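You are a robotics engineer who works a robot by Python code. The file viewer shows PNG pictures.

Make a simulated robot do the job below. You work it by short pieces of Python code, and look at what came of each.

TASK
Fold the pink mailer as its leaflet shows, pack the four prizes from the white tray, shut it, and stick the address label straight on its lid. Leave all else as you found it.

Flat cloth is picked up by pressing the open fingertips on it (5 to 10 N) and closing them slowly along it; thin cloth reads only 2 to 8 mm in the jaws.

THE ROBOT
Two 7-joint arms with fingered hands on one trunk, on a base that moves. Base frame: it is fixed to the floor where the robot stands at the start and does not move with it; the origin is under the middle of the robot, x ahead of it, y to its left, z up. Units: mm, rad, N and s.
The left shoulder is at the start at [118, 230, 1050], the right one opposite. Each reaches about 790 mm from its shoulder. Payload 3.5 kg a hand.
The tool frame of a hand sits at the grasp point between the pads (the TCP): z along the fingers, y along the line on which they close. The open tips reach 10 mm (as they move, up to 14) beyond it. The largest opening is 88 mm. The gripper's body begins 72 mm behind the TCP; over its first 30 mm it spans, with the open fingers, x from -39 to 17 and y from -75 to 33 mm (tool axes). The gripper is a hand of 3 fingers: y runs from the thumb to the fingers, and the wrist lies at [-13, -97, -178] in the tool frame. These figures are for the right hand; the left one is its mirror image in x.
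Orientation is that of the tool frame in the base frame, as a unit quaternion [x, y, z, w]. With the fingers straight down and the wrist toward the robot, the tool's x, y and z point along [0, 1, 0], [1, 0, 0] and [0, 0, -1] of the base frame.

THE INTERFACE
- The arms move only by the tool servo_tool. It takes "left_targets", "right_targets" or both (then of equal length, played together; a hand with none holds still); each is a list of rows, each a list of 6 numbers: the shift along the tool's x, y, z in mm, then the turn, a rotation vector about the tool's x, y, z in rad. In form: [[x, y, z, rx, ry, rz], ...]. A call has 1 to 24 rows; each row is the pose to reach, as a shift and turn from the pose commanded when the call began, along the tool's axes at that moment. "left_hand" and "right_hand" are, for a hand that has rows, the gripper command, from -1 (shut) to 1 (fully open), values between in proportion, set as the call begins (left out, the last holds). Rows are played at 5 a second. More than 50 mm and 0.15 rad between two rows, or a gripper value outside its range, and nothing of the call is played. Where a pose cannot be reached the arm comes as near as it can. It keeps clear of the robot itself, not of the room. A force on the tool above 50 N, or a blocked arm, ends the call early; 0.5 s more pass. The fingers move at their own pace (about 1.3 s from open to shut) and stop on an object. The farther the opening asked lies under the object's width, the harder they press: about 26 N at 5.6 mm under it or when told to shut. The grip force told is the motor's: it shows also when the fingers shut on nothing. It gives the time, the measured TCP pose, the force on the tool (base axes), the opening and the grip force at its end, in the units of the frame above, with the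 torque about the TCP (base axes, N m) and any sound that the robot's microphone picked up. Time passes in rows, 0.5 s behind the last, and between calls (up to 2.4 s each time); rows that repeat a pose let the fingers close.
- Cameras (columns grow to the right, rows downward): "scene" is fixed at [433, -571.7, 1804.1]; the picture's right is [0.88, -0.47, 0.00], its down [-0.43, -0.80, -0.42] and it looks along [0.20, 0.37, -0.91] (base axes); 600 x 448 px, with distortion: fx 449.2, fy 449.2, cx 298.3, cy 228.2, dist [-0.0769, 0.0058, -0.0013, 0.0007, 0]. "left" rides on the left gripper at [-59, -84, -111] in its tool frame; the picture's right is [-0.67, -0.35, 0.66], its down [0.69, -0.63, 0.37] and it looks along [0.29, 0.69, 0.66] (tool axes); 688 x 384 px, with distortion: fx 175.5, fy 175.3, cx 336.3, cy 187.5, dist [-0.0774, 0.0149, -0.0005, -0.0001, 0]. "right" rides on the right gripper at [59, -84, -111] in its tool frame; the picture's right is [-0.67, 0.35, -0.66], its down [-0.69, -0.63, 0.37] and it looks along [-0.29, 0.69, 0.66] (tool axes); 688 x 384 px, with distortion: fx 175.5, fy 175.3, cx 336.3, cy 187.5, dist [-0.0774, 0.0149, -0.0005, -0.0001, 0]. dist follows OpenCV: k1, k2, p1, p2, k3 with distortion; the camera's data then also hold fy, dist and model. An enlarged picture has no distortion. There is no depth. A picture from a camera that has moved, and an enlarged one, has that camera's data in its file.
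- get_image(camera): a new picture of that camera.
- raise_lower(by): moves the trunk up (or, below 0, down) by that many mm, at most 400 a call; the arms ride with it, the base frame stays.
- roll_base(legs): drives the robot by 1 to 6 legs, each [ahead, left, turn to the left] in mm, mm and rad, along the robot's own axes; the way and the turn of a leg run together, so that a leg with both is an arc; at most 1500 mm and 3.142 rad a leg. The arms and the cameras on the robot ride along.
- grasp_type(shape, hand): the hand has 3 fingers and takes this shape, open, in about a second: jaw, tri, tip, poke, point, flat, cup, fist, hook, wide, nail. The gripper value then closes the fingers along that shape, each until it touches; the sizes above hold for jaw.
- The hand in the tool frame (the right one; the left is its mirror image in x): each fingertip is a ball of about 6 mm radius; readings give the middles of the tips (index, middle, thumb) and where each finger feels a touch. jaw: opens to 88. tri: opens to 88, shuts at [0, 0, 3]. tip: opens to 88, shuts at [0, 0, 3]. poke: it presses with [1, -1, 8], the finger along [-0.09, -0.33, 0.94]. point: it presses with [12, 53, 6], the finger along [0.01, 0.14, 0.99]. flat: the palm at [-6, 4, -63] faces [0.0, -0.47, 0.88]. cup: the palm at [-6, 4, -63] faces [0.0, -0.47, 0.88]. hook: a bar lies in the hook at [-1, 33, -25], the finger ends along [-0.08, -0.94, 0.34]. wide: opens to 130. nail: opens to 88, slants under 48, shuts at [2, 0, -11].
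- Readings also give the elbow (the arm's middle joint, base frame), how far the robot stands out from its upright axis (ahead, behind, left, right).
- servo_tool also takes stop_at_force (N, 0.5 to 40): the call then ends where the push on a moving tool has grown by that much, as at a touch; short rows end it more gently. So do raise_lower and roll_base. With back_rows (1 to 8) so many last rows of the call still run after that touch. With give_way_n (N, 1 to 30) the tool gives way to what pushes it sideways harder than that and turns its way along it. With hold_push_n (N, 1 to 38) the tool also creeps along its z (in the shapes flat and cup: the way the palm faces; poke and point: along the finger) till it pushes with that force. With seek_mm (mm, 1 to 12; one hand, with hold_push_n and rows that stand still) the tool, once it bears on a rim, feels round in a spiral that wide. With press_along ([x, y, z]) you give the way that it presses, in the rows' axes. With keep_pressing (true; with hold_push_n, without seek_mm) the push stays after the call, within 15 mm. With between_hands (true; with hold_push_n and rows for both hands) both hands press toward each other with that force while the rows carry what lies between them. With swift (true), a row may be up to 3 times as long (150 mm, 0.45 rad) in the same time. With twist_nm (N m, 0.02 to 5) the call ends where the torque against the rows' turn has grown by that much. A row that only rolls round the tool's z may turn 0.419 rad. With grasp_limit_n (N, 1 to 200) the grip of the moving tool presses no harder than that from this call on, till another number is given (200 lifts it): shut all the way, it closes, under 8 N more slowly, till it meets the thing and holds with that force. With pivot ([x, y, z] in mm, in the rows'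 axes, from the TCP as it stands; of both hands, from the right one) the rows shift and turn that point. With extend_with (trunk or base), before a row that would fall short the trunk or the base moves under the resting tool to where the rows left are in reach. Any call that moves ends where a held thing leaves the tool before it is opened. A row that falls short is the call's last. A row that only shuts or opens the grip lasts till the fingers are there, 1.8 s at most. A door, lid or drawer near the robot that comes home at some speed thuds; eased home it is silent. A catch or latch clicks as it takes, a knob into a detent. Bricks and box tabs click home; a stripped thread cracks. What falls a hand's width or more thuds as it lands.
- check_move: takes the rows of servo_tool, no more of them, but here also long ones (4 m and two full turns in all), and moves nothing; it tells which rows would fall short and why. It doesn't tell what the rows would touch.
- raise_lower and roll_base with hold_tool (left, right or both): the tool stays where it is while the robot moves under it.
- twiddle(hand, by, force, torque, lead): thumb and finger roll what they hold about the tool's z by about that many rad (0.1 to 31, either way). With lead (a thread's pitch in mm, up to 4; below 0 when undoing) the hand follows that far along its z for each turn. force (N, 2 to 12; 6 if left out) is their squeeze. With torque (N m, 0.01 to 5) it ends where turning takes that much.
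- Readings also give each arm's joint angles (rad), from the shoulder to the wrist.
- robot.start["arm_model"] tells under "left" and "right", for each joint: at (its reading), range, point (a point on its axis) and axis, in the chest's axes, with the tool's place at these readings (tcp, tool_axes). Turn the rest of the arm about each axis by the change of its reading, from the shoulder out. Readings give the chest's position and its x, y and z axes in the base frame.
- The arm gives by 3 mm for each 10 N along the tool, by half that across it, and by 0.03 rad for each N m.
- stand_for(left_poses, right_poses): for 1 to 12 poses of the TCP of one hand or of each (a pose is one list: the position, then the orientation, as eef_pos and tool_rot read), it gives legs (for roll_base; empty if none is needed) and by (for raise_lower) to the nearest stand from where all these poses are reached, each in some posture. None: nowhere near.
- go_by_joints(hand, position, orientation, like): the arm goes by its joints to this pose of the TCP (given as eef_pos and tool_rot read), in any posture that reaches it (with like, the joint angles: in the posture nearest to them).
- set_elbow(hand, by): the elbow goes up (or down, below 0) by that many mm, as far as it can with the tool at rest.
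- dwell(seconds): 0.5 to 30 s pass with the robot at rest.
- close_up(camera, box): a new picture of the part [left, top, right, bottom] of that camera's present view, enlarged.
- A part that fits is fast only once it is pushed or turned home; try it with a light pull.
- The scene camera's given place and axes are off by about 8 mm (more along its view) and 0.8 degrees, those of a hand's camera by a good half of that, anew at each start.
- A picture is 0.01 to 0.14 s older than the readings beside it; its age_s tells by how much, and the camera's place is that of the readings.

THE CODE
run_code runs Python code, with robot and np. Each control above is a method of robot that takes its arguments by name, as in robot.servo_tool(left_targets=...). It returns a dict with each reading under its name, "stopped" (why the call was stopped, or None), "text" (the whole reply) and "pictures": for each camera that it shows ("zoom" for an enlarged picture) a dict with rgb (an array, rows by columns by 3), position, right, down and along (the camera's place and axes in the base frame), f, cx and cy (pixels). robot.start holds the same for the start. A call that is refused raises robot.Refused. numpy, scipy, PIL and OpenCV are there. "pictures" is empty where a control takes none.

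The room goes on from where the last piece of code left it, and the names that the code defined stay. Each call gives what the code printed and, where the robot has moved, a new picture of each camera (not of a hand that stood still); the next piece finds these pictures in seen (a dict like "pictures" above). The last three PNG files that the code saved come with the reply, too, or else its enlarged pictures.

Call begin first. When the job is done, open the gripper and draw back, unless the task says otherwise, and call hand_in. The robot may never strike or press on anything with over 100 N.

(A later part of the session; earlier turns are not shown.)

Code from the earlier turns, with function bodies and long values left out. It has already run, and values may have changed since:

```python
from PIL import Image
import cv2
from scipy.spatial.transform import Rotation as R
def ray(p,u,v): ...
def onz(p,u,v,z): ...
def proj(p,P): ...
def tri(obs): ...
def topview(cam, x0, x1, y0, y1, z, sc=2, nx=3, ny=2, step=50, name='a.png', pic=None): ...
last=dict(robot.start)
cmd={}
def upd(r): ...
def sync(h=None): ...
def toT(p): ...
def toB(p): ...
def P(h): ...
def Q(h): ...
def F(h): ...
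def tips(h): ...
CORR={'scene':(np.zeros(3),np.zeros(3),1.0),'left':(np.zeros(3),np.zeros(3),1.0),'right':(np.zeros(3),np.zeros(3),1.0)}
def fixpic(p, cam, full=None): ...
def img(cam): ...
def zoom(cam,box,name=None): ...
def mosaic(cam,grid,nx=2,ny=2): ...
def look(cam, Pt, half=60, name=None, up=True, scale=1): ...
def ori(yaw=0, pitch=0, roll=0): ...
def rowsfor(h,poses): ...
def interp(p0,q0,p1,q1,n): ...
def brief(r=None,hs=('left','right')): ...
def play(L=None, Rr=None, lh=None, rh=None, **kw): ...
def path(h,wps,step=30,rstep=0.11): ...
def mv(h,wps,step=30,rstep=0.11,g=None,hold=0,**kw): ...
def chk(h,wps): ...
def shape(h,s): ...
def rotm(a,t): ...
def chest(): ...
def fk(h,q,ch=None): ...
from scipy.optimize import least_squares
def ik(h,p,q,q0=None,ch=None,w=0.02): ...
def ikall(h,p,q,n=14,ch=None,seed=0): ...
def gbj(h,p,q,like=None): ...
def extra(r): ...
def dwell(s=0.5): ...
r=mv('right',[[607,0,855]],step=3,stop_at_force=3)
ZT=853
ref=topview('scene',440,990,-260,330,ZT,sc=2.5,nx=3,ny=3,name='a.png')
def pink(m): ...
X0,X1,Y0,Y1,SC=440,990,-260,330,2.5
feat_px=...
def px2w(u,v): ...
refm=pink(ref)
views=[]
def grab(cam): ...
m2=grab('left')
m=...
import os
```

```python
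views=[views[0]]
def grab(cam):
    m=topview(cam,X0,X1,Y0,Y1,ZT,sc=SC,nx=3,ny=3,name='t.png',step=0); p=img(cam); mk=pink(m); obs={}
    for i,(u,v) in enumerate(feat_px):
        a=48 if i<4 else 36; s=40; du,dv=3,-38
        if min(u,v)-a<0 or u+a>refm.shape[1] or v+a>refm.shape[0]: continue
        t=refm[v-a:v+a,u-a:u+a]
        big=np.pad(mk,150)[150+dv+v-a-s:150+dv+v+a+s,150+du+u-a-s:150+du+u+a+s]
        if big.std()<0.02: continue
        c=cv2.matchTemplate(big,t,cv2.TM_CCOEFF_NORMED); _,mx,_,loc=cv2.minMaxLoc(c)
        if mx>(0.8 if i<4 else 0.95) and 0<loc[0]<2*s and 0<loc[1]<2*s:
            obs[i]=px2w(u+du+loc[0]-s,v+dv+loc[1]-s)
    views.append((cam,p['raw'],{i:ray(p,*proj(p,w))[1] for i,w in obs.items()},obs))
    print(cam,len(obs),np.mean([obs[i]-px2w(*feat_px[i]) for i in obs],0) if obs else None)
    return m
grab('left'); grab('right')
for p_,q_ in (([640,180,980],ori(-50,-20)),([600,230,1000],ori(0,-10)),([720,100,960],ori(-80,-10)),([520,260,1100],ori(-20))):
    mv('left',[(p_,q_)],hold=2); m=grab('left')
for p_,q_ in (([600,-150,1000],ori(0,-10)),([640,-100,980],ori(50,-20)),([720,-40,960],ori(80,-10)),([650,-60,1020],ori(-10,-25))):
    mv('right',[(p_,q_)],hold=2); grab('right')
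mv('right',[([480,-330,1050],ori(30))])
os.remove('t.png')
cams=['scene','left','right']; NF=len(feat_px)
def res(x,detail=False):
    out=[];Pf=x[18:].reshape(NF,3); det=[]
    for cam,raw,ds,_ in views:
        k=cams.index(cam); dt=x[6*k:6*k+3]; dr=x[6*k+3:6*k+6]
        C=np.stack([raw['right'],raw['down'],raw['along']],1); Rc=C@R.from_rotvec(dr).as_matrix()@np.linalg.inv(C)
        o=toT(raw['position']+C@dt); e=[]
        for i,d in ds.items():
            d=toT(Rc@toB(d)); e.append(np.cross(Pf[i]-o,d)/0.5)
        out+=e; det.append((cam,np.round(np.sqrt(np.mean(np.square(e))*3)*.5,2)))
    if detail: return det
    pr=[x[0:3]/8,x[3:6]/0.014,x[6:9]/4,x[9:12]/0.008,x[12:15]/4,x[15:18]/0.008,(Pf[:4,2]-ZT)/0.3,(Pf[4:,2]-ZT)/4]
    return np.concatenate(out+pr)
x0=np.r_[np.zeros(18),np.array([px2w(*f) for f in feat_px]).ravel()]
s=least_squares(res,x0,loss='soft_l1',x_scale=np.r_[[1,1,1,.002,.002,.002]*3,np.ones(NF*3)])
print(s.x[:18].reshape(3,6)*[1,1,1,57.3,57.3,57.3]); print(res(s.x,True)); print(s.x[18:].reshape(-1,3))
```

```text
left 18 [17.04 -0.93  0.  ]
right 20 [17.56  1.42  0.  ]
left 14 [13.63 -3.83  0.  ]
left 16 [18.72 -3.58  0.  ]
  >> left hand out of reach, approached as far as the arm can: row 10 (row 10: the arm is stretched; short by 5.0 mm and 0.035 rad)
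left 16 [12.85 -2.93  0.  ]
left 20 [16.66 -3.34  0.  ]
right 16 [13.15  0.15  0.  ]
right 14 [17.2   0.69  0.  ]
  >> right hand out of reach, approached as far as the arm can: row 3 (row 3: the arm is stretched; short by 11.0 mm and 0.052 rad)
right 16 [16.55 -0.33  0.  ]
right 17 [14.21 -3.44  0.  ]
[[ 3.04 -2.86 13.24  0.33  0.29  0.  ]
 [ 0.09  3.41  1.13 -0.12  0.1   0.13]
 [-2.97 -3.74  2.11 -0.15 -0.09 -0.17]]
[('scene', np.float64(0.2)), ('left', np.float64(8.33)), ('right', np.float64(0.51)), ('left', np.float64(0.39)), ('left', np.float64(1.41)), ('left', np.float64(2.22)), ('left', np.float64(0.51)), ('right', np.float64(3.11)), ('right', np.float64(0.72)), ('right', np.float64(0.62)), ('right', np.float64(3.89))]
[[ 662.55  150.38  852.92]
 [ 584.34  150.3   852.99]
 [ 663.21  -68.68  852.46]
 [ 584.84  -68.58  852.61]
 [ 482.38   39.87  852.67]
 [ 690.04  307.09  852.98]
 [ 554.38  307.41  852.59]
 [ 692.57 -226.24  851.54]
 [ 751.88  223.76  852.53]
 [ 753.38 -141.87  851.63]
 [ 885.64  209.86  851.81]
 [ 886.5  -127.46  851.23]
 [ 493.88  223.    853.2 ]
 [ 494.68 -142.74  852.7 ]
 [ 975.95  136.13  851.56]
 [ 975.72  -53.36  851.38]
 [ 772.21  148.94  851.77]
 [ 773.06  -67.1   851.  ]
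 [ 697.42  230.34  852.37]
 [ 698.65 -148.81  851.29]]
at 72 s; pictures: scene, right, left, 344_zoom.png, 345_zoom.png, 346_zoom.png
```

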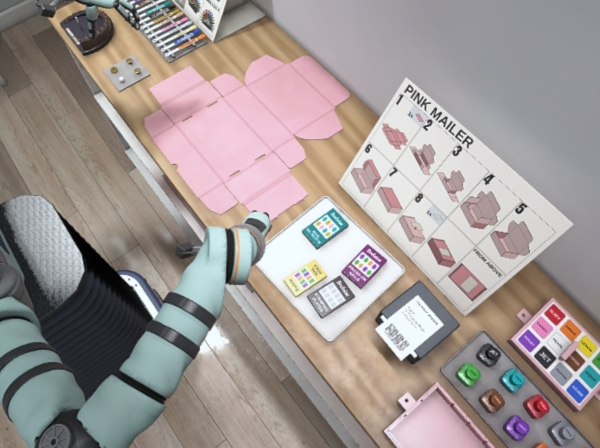

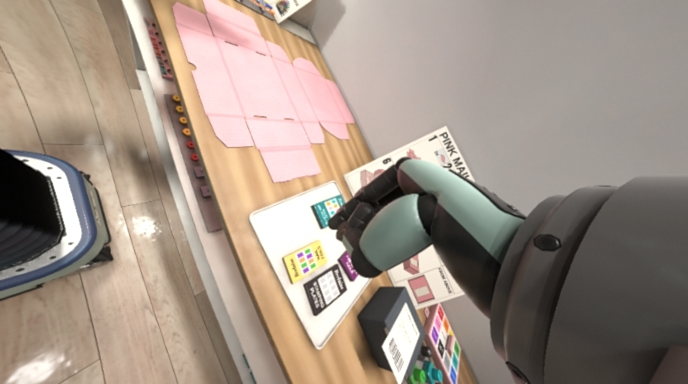

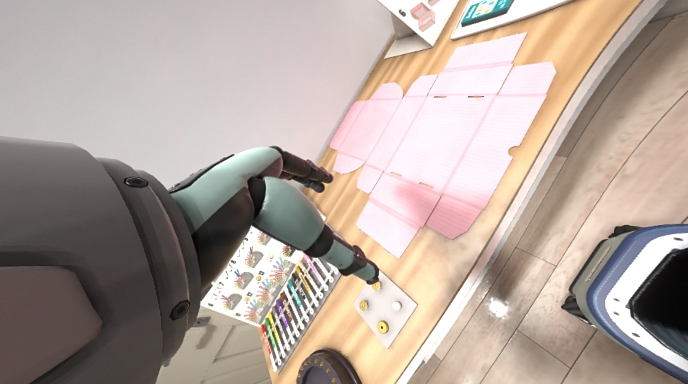

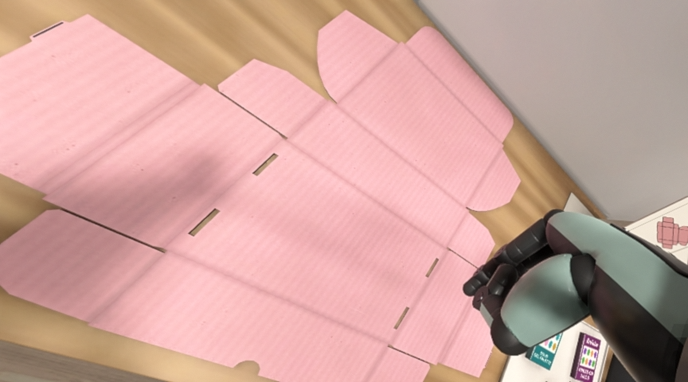

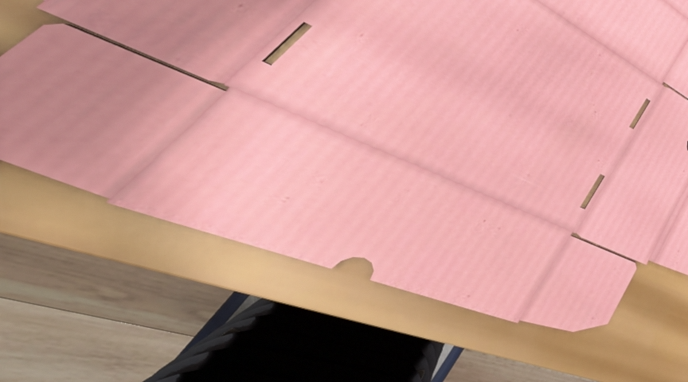

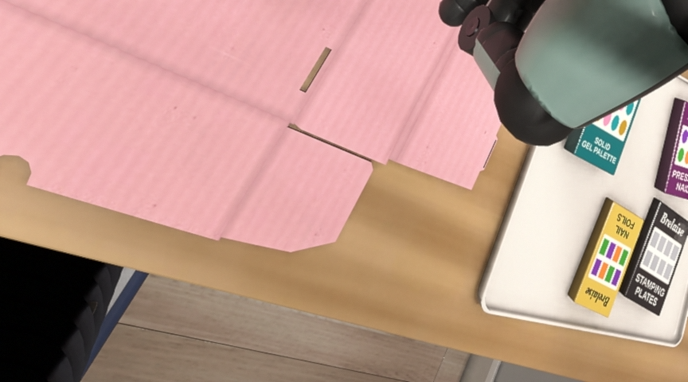

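```python
x=s.x.copy(); Pf=x[18:].reshape(NF,3)
for cam,raw,ds,_ in views:
    k=cams.index(cam); dt=x[6*k:6*k+3]; dr=x[6*k+3:6*k+6]
    C=np.stack([raw['right'],raw['down'],raw['along']],1); Rc=C@R.from_rotvec(dr).as_matrix()@np.linalg.inv(C)
    o=toT(raw['position']+C@dt)
    for i in list(ds):
        if np.linalg.norm(np.cross(Pf[i]-o,toT(Rc@toB(ds[i]))))>1.8: del ds[i]
def res2(x):
    return np.r_[res(x),(x[18:].reshape(NF,3)[:,2]-852.6)/0.5]
s=least_squares(res2,x,loss='soft_l1',x_scale=np.r_[[1,1,1,.002,.002,.002]*3,np.ones(NF*3)])
print(s.x[:18].reshape(3,6)*[1,1,1,57.3,57.3,57.3]); print(res(s.x,True))
for k,c in enumerate(cams): CORR[c]=(s.x[6*k:6*k+3],s.x[6*k+3:6*k+6],1)
ZT=852.6
ref=topview('scene',450,1000,-260,330,ZT,sc=2.5,nx=3,ny=3,name='a.png',step=25)
```

```text
[[ 2.11 -1.55 13.5   0.41  0.34 -0.06]
 [ 0.01  3.74  0.38 -0.08  0.07  0.1 ]
 [-3.13 -3.67  1.7  -0.11 -0.03 -0.21]]
[('scene', np.float64(0.17)), ('left', np.float64(0.6)), ('right', np.float64(0.53)), ('left', np.float64(0.32)), ('left', np.float64(1.39)), ('left', np.float64(0.72)), ('left', np.float64(0.44)), ('right', np.float64(0.85)), ('right', np.float64(0.8)), ('right', np.float64(0.59)), ('right', np.float64(0.98))]
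at 72 s; pictures: a.png
```

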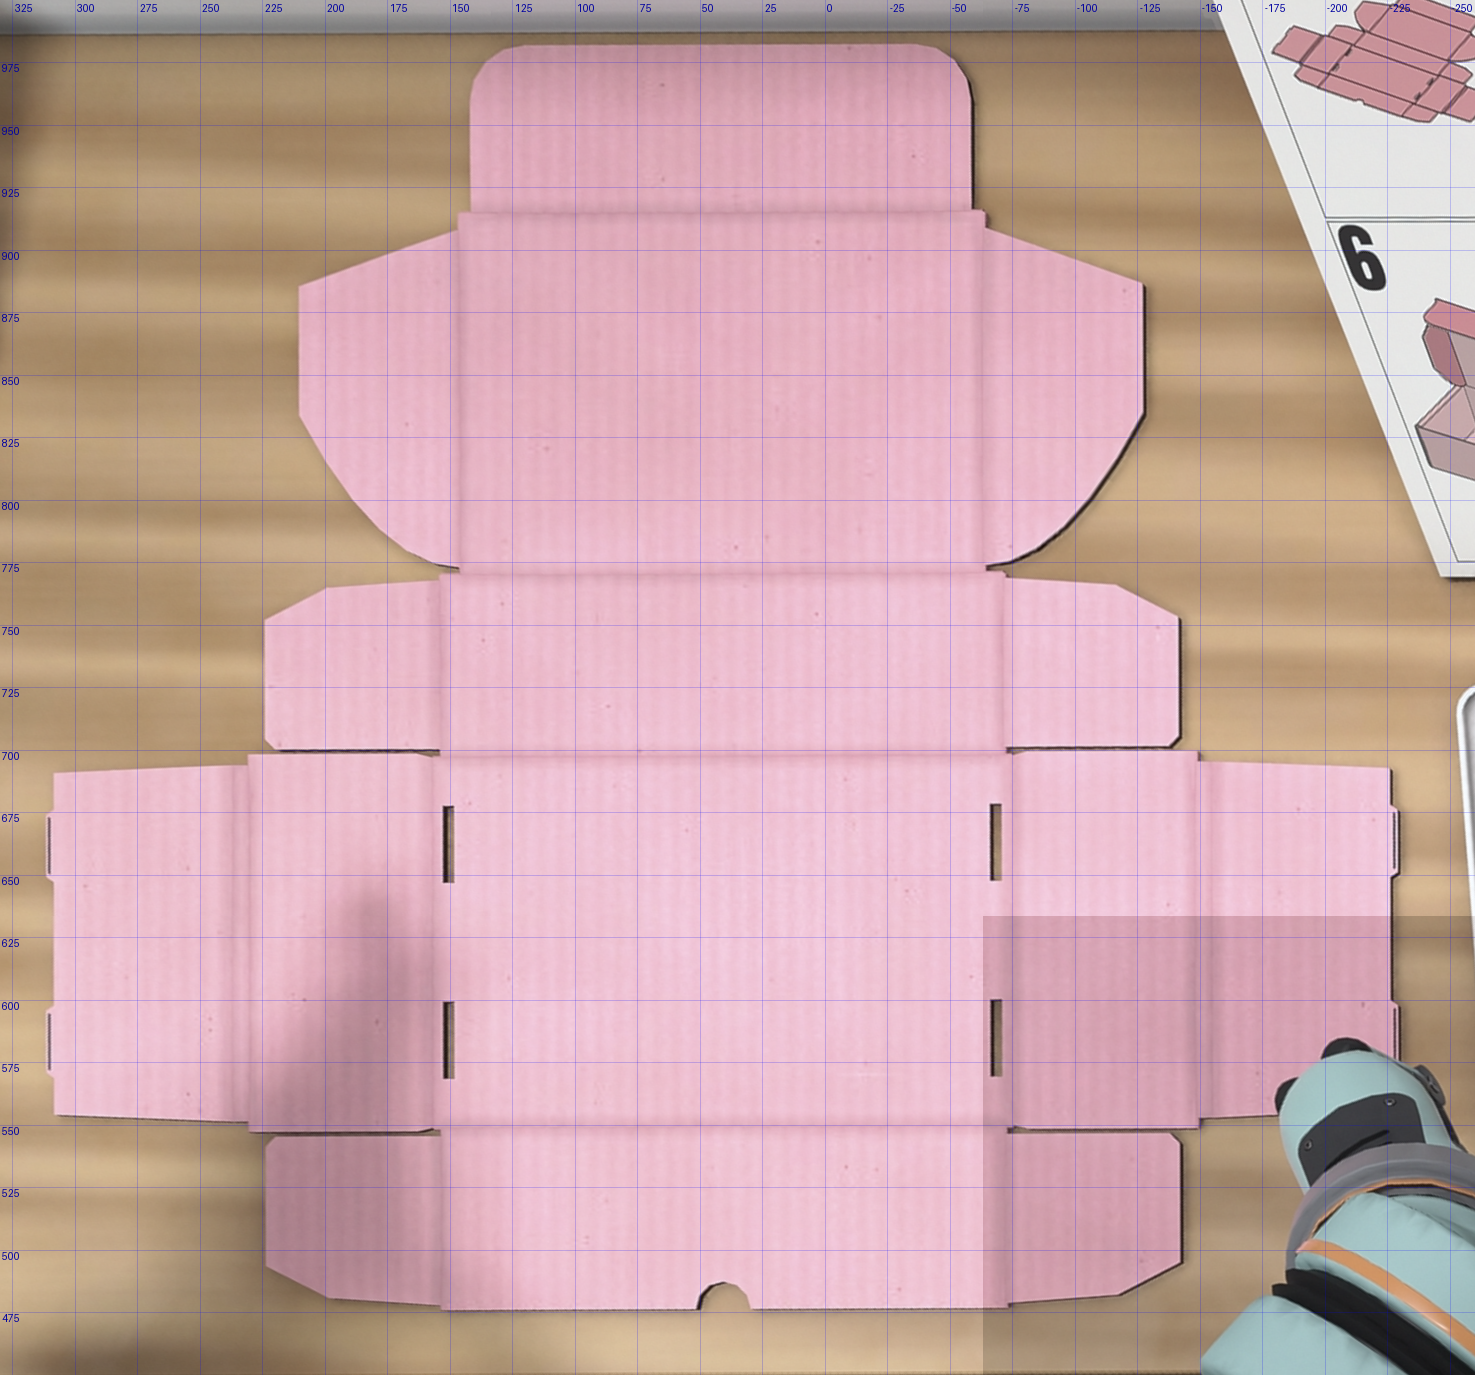

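```python
shape('left','fist'); shape('right','nail')
mv('right',[([590,-80,1000],ori(0))],g=0.0,hold=3)
mv('left',[([600,90,980],ori(-85,25))],hold=2)
brief(); print(img('left')['position'],last['right_fingertips'])
a=look('left',P('right')+[-20,0,50],130,'a.png')
b=look('left',P('right')+[0,0,10],50,'b.png')
```

```text
left P [598.5  88.6 979.6] F [0.1 0.4 0.8] gap 80.7 gf 0.0 err [0. 0. 0.] j [ 1.28  0.76 -0.87  1.2   2.5  -1.21 -0.76]
right P [ 595.9  -81.7 1002.4] F [-1.   0.1 -0.2] gap 43.0 gf 0.1 err [-0.1 -0.3 -0.6] j [ 1.7   0.93 -1.37  1.7   1.54 -1.48  1.68]
[ 532.77  209.91 1042.24] [[0.1, 26.6, -10.5], [-7.7, -3.0, -40.1], [-0.1, -27.6, -10.9]]
at 82 s; pictures: scene, right, left, a.png, b.png
```

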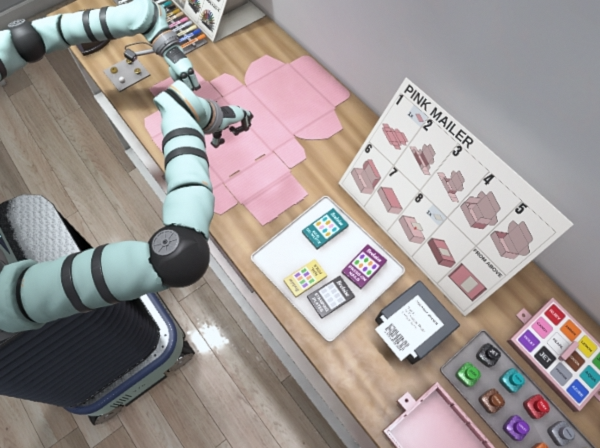

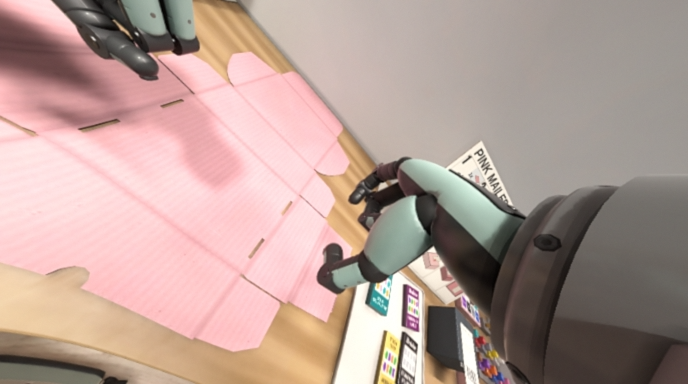

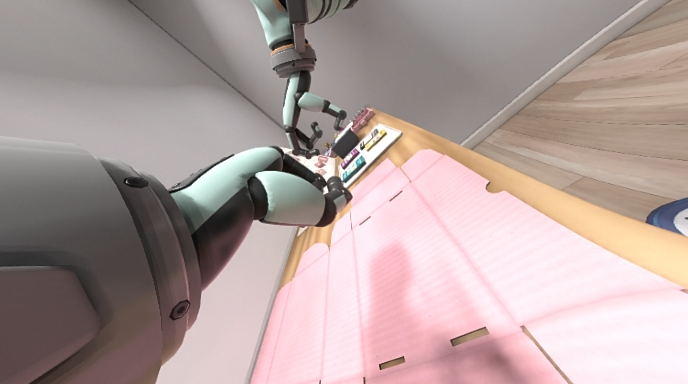

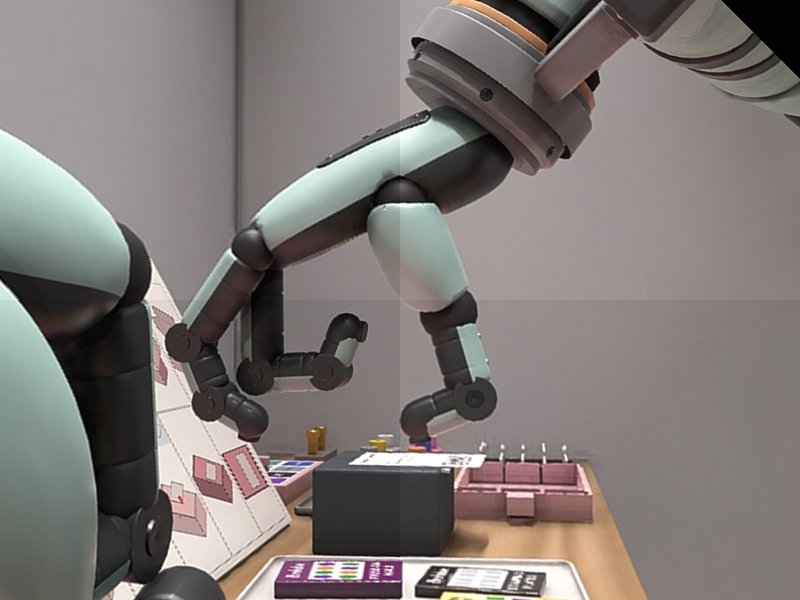

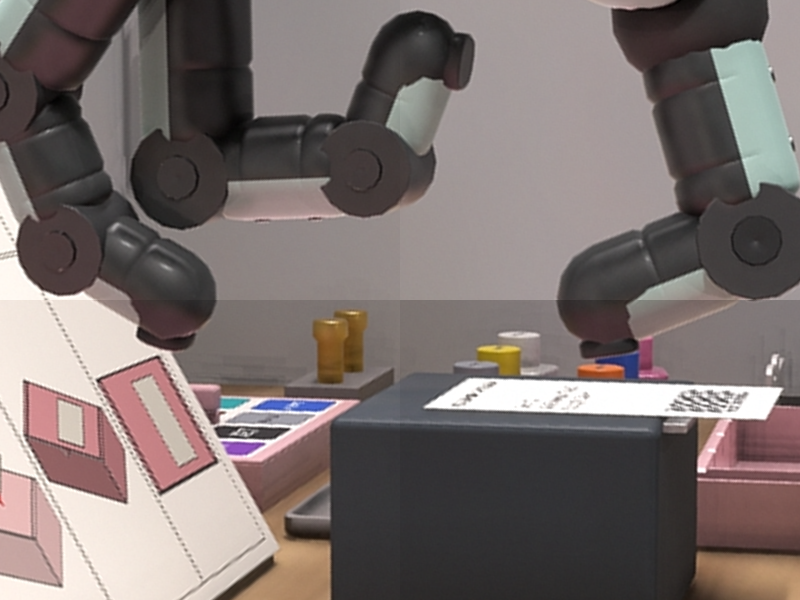

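```python
mv('right',[([500,-120,960],ori(0))])
shape('left','jaw')
mv('left',[([625,90,900],ori(-80,0))],g=1.0)
mv('left',[[625,90,868]],step=8)
r=mv('left',[[625,90,850]],step=3,stop_at_force=3)
brief(); print(tips('left'))
r=mv('left',[None],hold=8,hold_push_n=10,keep_pressing=True)
brief(); print(tips('left'))
```

```text
>> stopped in row 3 (left hand): the force on the tool changed by as much as was asked; the commanded pose now lies on the row's line, as far along as the tool got
STOPPED stopped in row 3 (left hand): the force on the tool changed by as much as was asked; the commanded pose now lies on the row's line, as far along as the tool got
left P [625.2  91.1 863. ] F [-0.1 -0.1  0.6] gap 83.1 gf 0.1 err [0. 0. 0.] j [ 1.4   0.56 -1.16  0.9   2.23 -1.22 -0.64]
right P [ 498.7 -118.6  952.9] F [0.2 0.4 0.6] gap 43.1 gf 0.0 err [ 1.1 -0.4 -0.6] j [ 1.59  1.15 -1.42  2.17  1.38 -1.52  1.96]
[[629.04  40.63 860.91]
 [642.66  43.44 859.44]
 [616.41 141.47 862.08]]
  >> left_touch: [-, [7.9, 52.0, 10.1], -]
left P [626.5  91.1 862.9] F [-0.9  2.4  9.5] gap 87.8 gf 0.0 err [0. 0. 0.] j [ 1.39  0.55 -1.14  0.89  2.23 -1.21 -0.66]
right P [ 496.9 -119.2  954.7] F [-0.2 -0.8  0.6] gap 43.1 gf 0.1 err [-0.8 -1.   1.2] j [ 1.59  1.15 -1.42  2.17  1.38 -1.52  1.96]
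[[630.36  40.61 861.75]
 [644.09  43.43 860.64]
 [617.54 141.42 861.01]]
at 90 s; pictures: scene, right, left
```

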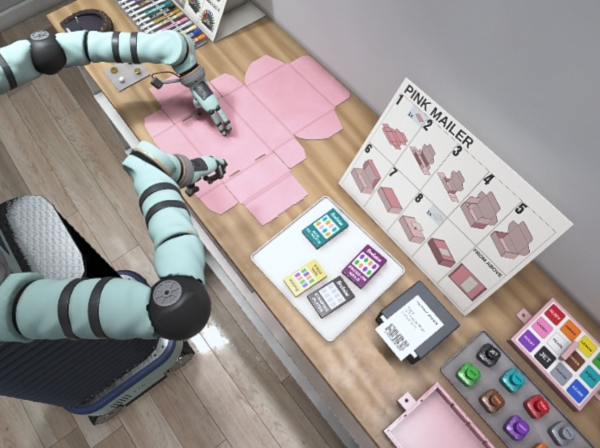

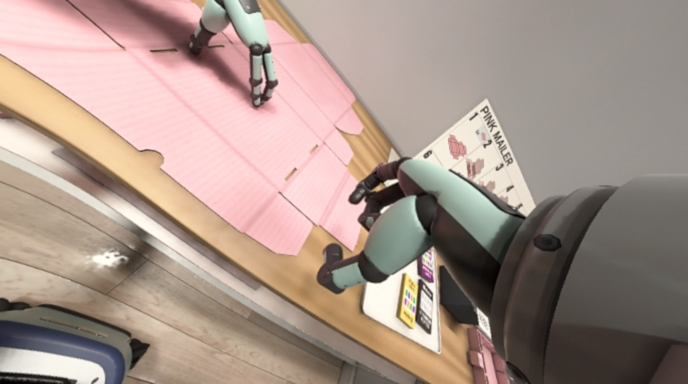

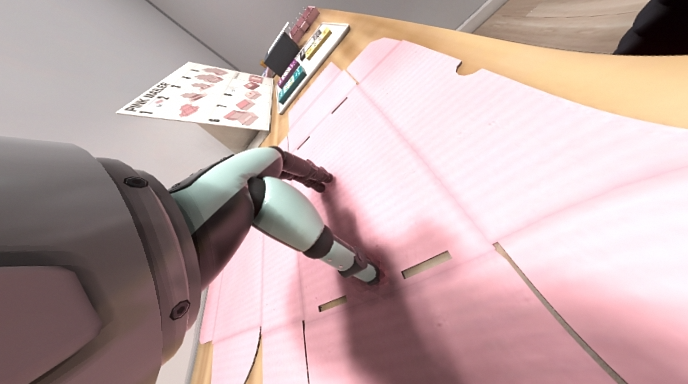

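```python
def tipat(h,i,pt,q): # TCP pose that puts fingertip i at pt
    return (np.array(pt,float)-q.apply(last[h+'_fingertips'][i]),q)
q=ori(0,3)
mv('right',[tipat('right',2,[466,-25,890],q)],hold=1)
mv('right',[tipat('right',2,[466,-25,866],q)],step=8,hold=1)
r=mv('right',[cmd['right'][0]+[0,0,-14]],step=2,stop_at_force=2.5)
r=mv('right',[None],hold=5,hold_push_n=3)
brief(); print(tips('right'))
a=look('left',tips('right')[2]+[10,0,0],45,'a.png')
a=look('right',tips('right')[2]+[10,0,0],45,'b.png')
```

```text
>> left_touch: [-, [7.6, 52.3, 9.4], -]
  >> left_touch: [-, [7.0, 52.0, 9.5], -]
  >> left_touch: [-, [6.4, 51.9, 10.5], -] | right_touch: [[2.5, 25.6, -4.3], -, -] | stopped in row 6 (right hand): the force on the tool changed by as much as was asked; the commanded pose now lies on the row's line, as far along as the tool got
STOPPED stopped in row 6 (right hand): the force on the tool changed by as much as was asked; the commanded pose now lies on the row's line, as far along as the tool got
  >> left_touch: [-, [6.9, 53.2, 9.8], -] | right_touch: [[2.4, 25.8, -4.2], -, -]
left P [625.7  91.1 861.1] F [-1.2  2.   9.6] gap 88.1 gf 0.1 err [-0.7 -0.1 -1.8] j [ 1.39  0.55 -1.14  0.88  2.23 -1.21 -0.66]
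right P [493.4 -25.4 847. ] F [-0.2  1.2  2.7] gap 43.3 gf 0.0 err [0. 0. 0.] j [ 1.44  0.74 -1.53  1.98  1.09 -1.63  2.24]
[[520.1  -24.96 859.48]
 [488.36 -33.12 886.88]
 [465.28 -25.49 856.47]]
at 97 s; pictures: scene, right, a.png, b.png
```

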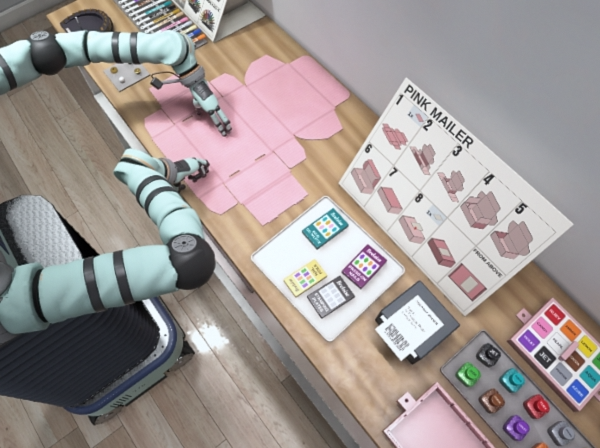

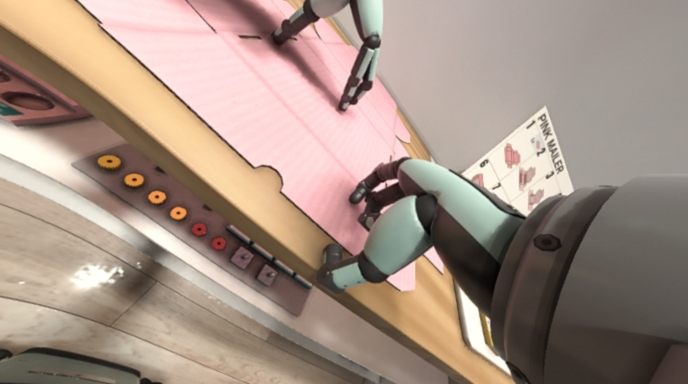

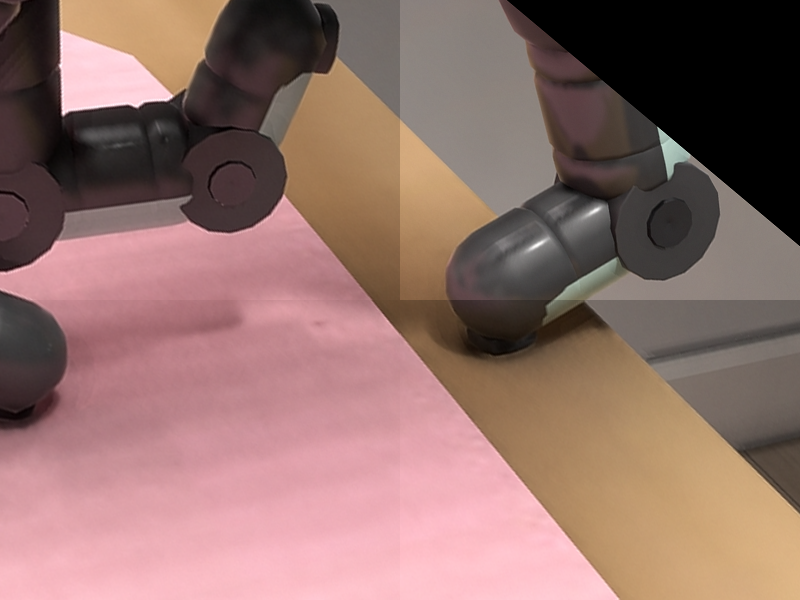

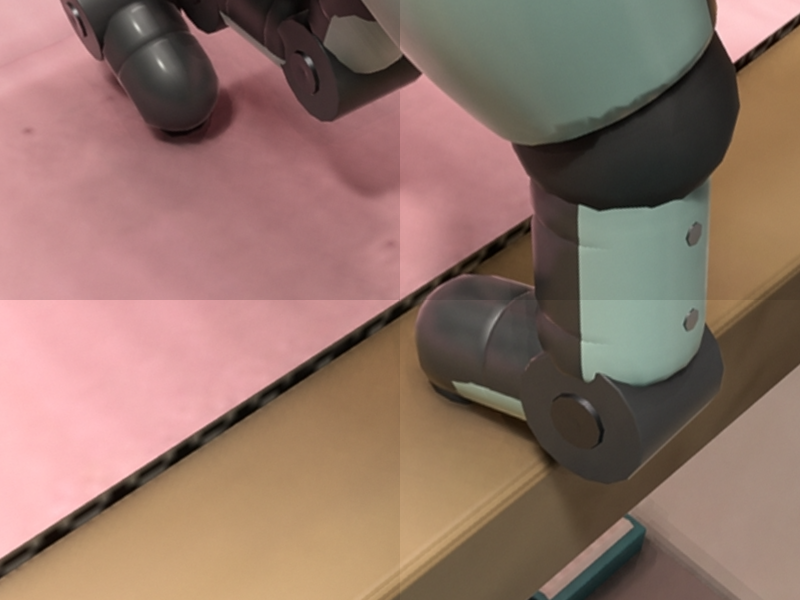

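```python
def touch(h): return last.get(h+'_touch')
def upd(r):
    for h in ('left','right'): last.pop(h+'_touch',None)
    for k,v in r.items():
        if k!='pictures': last[k]=v
    return r
def extra(r):
    std=('clock','left_','right_','trunk travel','robot x','stands out','chest ','left joints allow','right joints allow')
    out=[l for l in r['text'].split('\n') if l.strip() and (not l.startswith(std)) and not l.startswith('stopped')]
    if out: print('  >>',' | '.join(out))
def st(h):
    print(h[0].upper(),'P',P(h).round(1),'F',F(h).round(1),'gap',last[h+'_finger_gap'],'touch',touch(h),'tips',tips(h).round(1).tolist())
q=ori(0,7)
mv('right',[tipat('right',2,[466,-25,858],q)],hold=1)
r=mv('right',[None],hold=6,hold_push_n=3,press_along=list(q.inv().apply([0,0,-1.]))); st('right')
for i in range(4):
    r=mv('right',[cmd['right'][0]+[3,0,0]],step=1,hold=1,hold_push_n=3,press_along=list(q.inv().apply([0,0,-1.]))); st('right')
a=look('left',tips('right')[2]+[5,0,0],35,'a.png')
a=look('right',tips('right')[2]+[5,0,0],35,'b.png')
```

```text
R P [493.6 -23.8 848.3] F [ 0.3 -0.1  3. ] gap 44.0 touch [None, None, [-3.8, -25.1, -4.0]] tips [[519.4, -23.3, 862.5], [486.0, -31.4, 887.8], [463.5, -23.1, 856.0]]
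R P [496.7 -24.8 849.1] F [-0.8 -0.5  1.8] gap 43.5 touch [None, None, [-2.6, -24.6, -3.3]] tips [[522.6, -24.3, 863.3], [489.2, -32.4, 888.6], [468.0, -25.3, 857.1]]
R P [499.9 -24.2 850.1] F [-1.3  1.6  4. ] gap 43.9 touch [None, None, [-3.5, -24.8, -4.5]] tips [[525.7, -23.8, 864.3], [492.3, -31.8, 889.6], [469.9, -24.3, 858.7]]
R P [502.8 -24.3 849.4] F [-1.4  0.8  3.2] gap 44.7 touch [None, None, [-2.0, -26.5, -4.4]] tips [[528.7, -23.8, 863.6], [495.3, -32.0, 888.9], [471.5, -24.7, 856.7]]
R P [503.7 -23.9 850.1] F [-5.1  0.5  3.1] gap 44.0 touch [None, None, [-0.9, -25.1, -5.9]] tips [[529.5, -23.3, 864.3], [496.2, -31.5, 889.6], [473.7, -24.7, 858.6]]
at 104 s; pictures: scene, right, a.png, b.png
```

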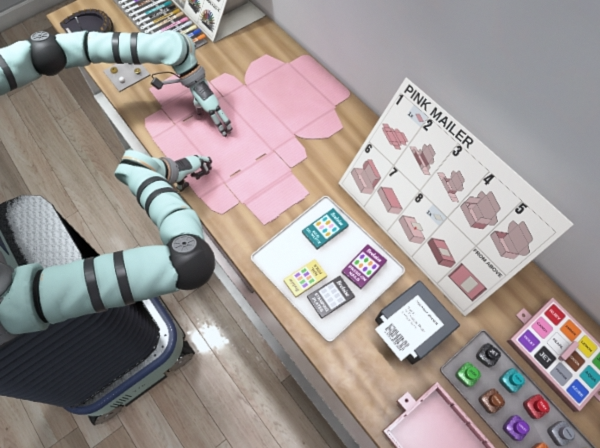

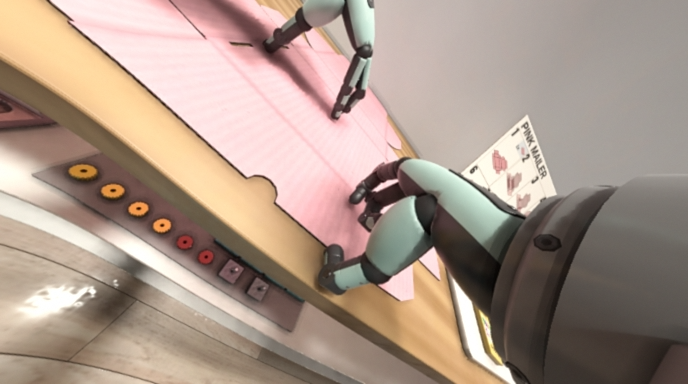

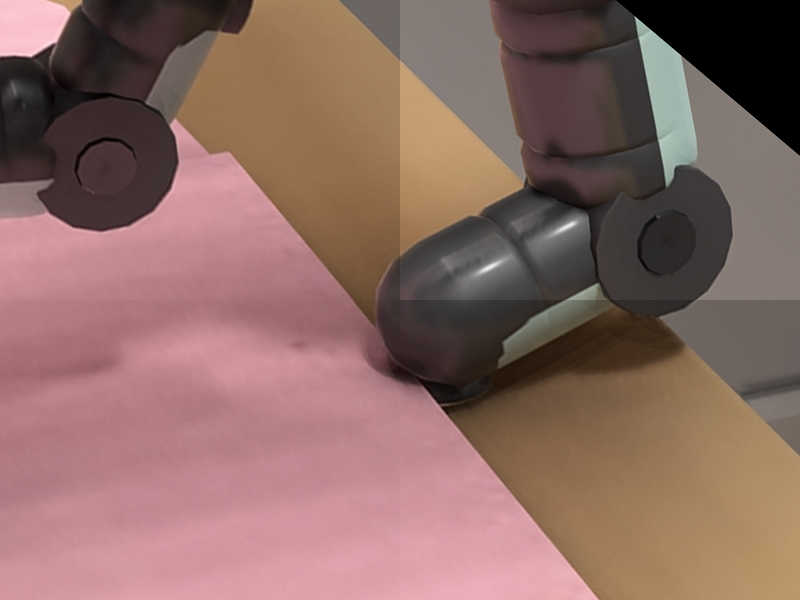

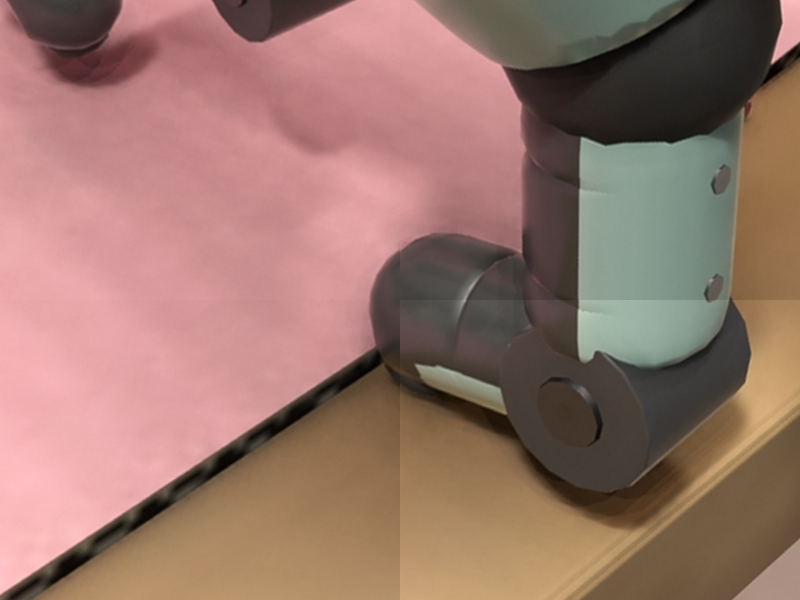

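```python
q=cmd['right'][1]
for i in range(3):
    r=mv('right',[cmd['right'][0]+[0,0,4]],step=1,hold=0,hold_push_n=5,press_along=list(q.inv().apply([1.,0,0]))); st('right')
a=look('left',tips('right')[2]+[5,0,0],35,'a.png')
a=look('right',tips('right')[2]+[5,0,0],35,'b.png')
```

```text
R P [504.7 -26.1 851.1] F [-4.2 -1.5 -0.4] gap 44.2 touch [None, None, [-1.7, -25.6, -5.3]] tips [[530.6, -25.6, 865.3], [497.1, -33.7, 890.6], [473.9, -26.6, 858.9]]
R P [506.3 -25.6 856.1] F [-4.2 -1.4 -0.9] gap 43.8 touch [None, None, [-3.3, -23.8, -5.4]] tips [[532.1, -25.1, 870.4], [498.6, -33.3, 895.6], [476.7, -25.4, 864.5]]
R P [509.3 -25.1 860.8] F [0.3 0.5 0.1] gap 44.2 touch None tips [[535.1, -24.7, 875.0], [501.6, -32.8, 900.3], [479.5, -25.1, 868.3]]
at 108 s; pictures: scene, right, left, a.png, b.png
```

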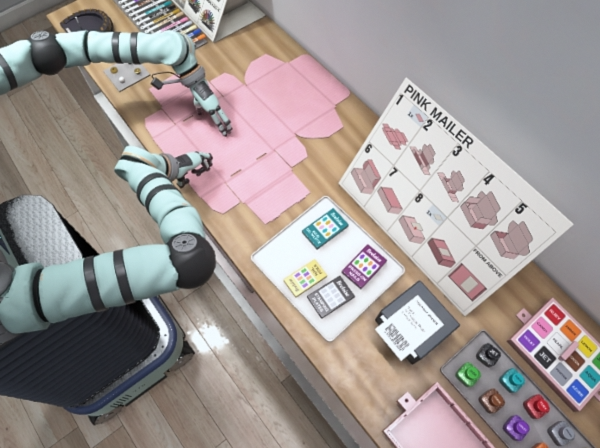

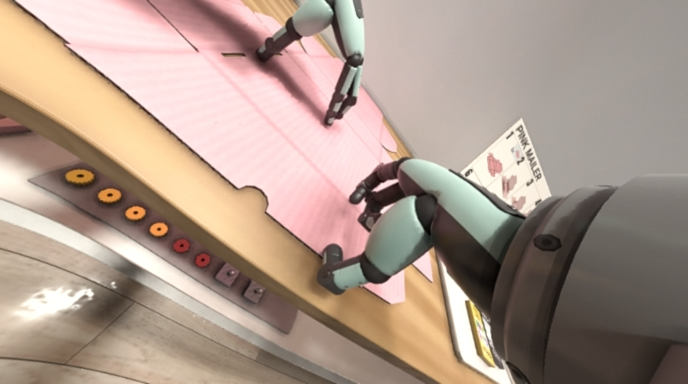

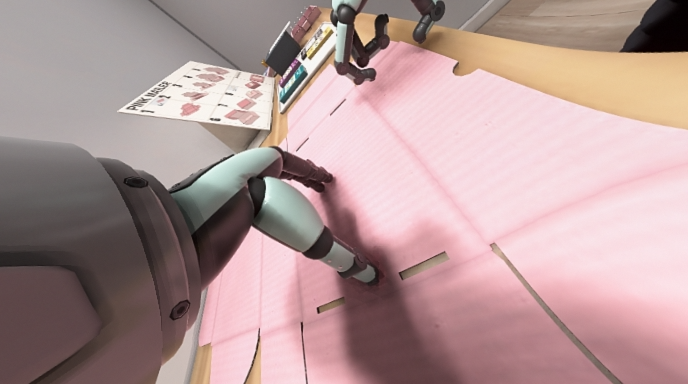

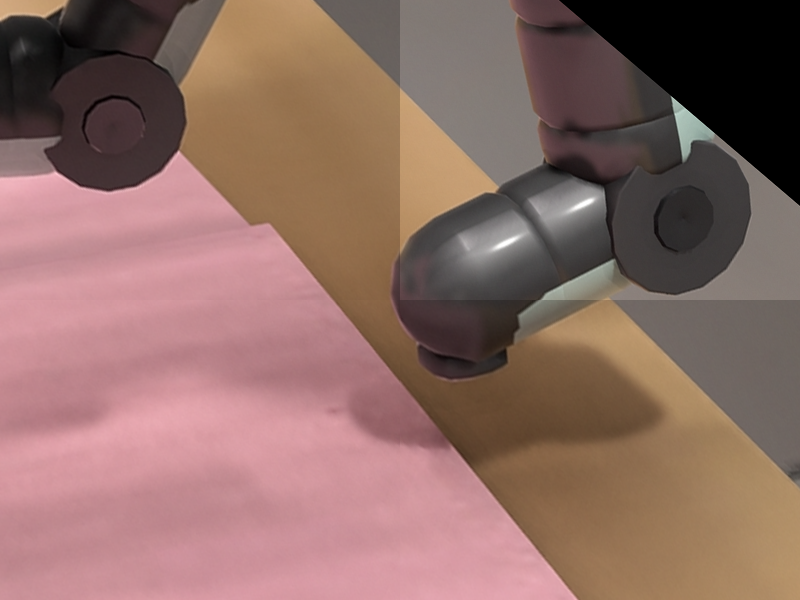

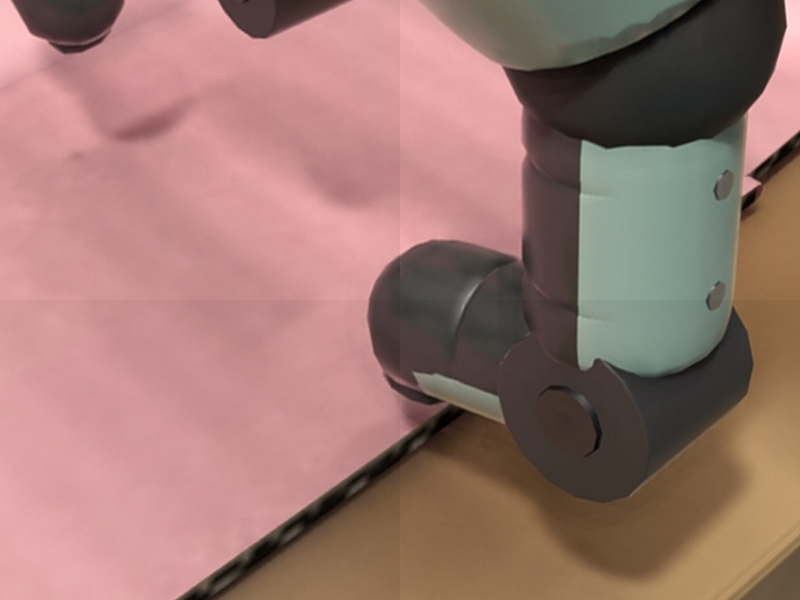

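```python
mv('right',[cmd['right'][0]+[0,0,50],[450,-200,980]])
sync('left')
mv('left',[None],hold=4,hold_push_n=6); st('left')
mv('left',[cmd['left'][0]+[-40,0,0]],step=4,hold_push_n=6); st('left')
m=topview('scene',380,1000,-280,380,ZT,sc=1.4,nx=2,ny=2,name='a.png',step=50)
```

```text
L P [625.9  91.4 862.4] F [2.3 0.6 7.5] gap 87.3 touch [None, [8.6, 52.6, 9.1], None] tips [[630.1, 40.9, 860.9], [643.4, 43.4, 859.5], [616.7, 141.9, 860.6]]
L P [587.1  91.6 862.4] F [2.5 1.7 7.7] gap 87.4 touch [None, [7.3, 52.9, 9.3], None] tips [[591.3, 41.1, 860.9], [605.9, 44.6, 859.8], [577.9, 142.1, 860.6]]
at 115 s; pictures: scene, right, left, a.png
```

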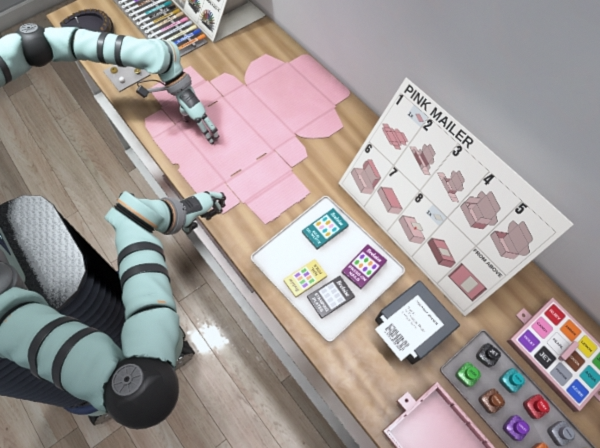

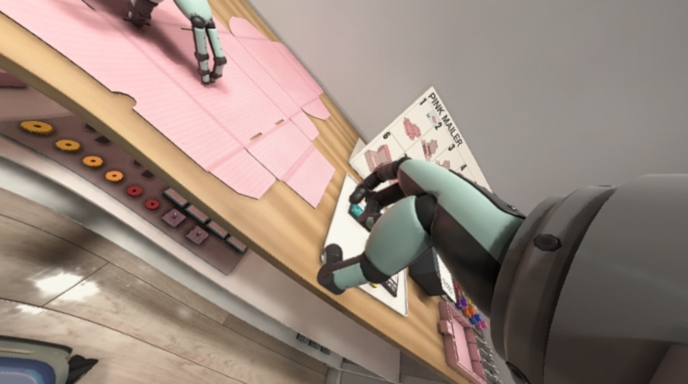

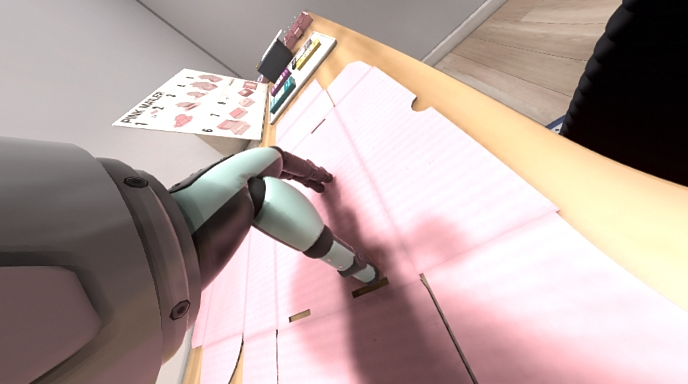

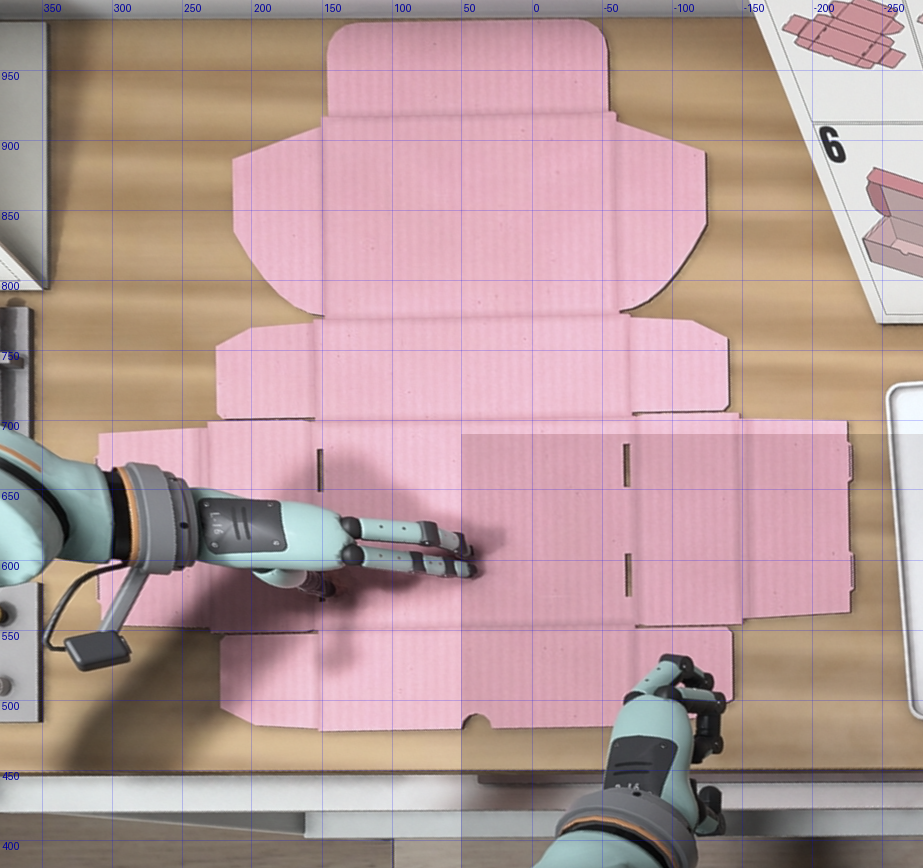

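```python
mv('left',[cmd['left'][0]+[0,0,60],([600,130,960],ori(-60,0))])
for s_ in ('flat','point'):
    shape('right',s_); print(s_,last['right_fingertips'])
    if s_=='flat': mv('right',[([600,-110,960],ori(0,0))],hold=1)
    else: mv('right',[([600,-80,960],ori(0,0))],hold=1)
    dwell(0.5); print(last['right_fingertips'])
    look('left',P('right')+[10,0,40],110,'a.png' if s_=='flat' else 'b.png')
shape('left','point')
```

```text
flat [[9.0, 77.8, -17.9], [-8.3, 82.9, -10.0], [41.3, 41.5, -38.0]]
[[9.7, 81.0, -19.4], [-8.9, 88.8, -15.6], [34.3, 46.6, -39.3]]
point [[11.6, 55.5, -2.2], [-7.7, -6.1, -46.0], [16.6, 28.8, -23.5]]
[[12.0, 54.2, -0.4], [-8.0, -6.4, -48.4], [14.7, 26.1, -23.1]]
at 127 s; pictures: scene, right, left, a.png, b.png
```

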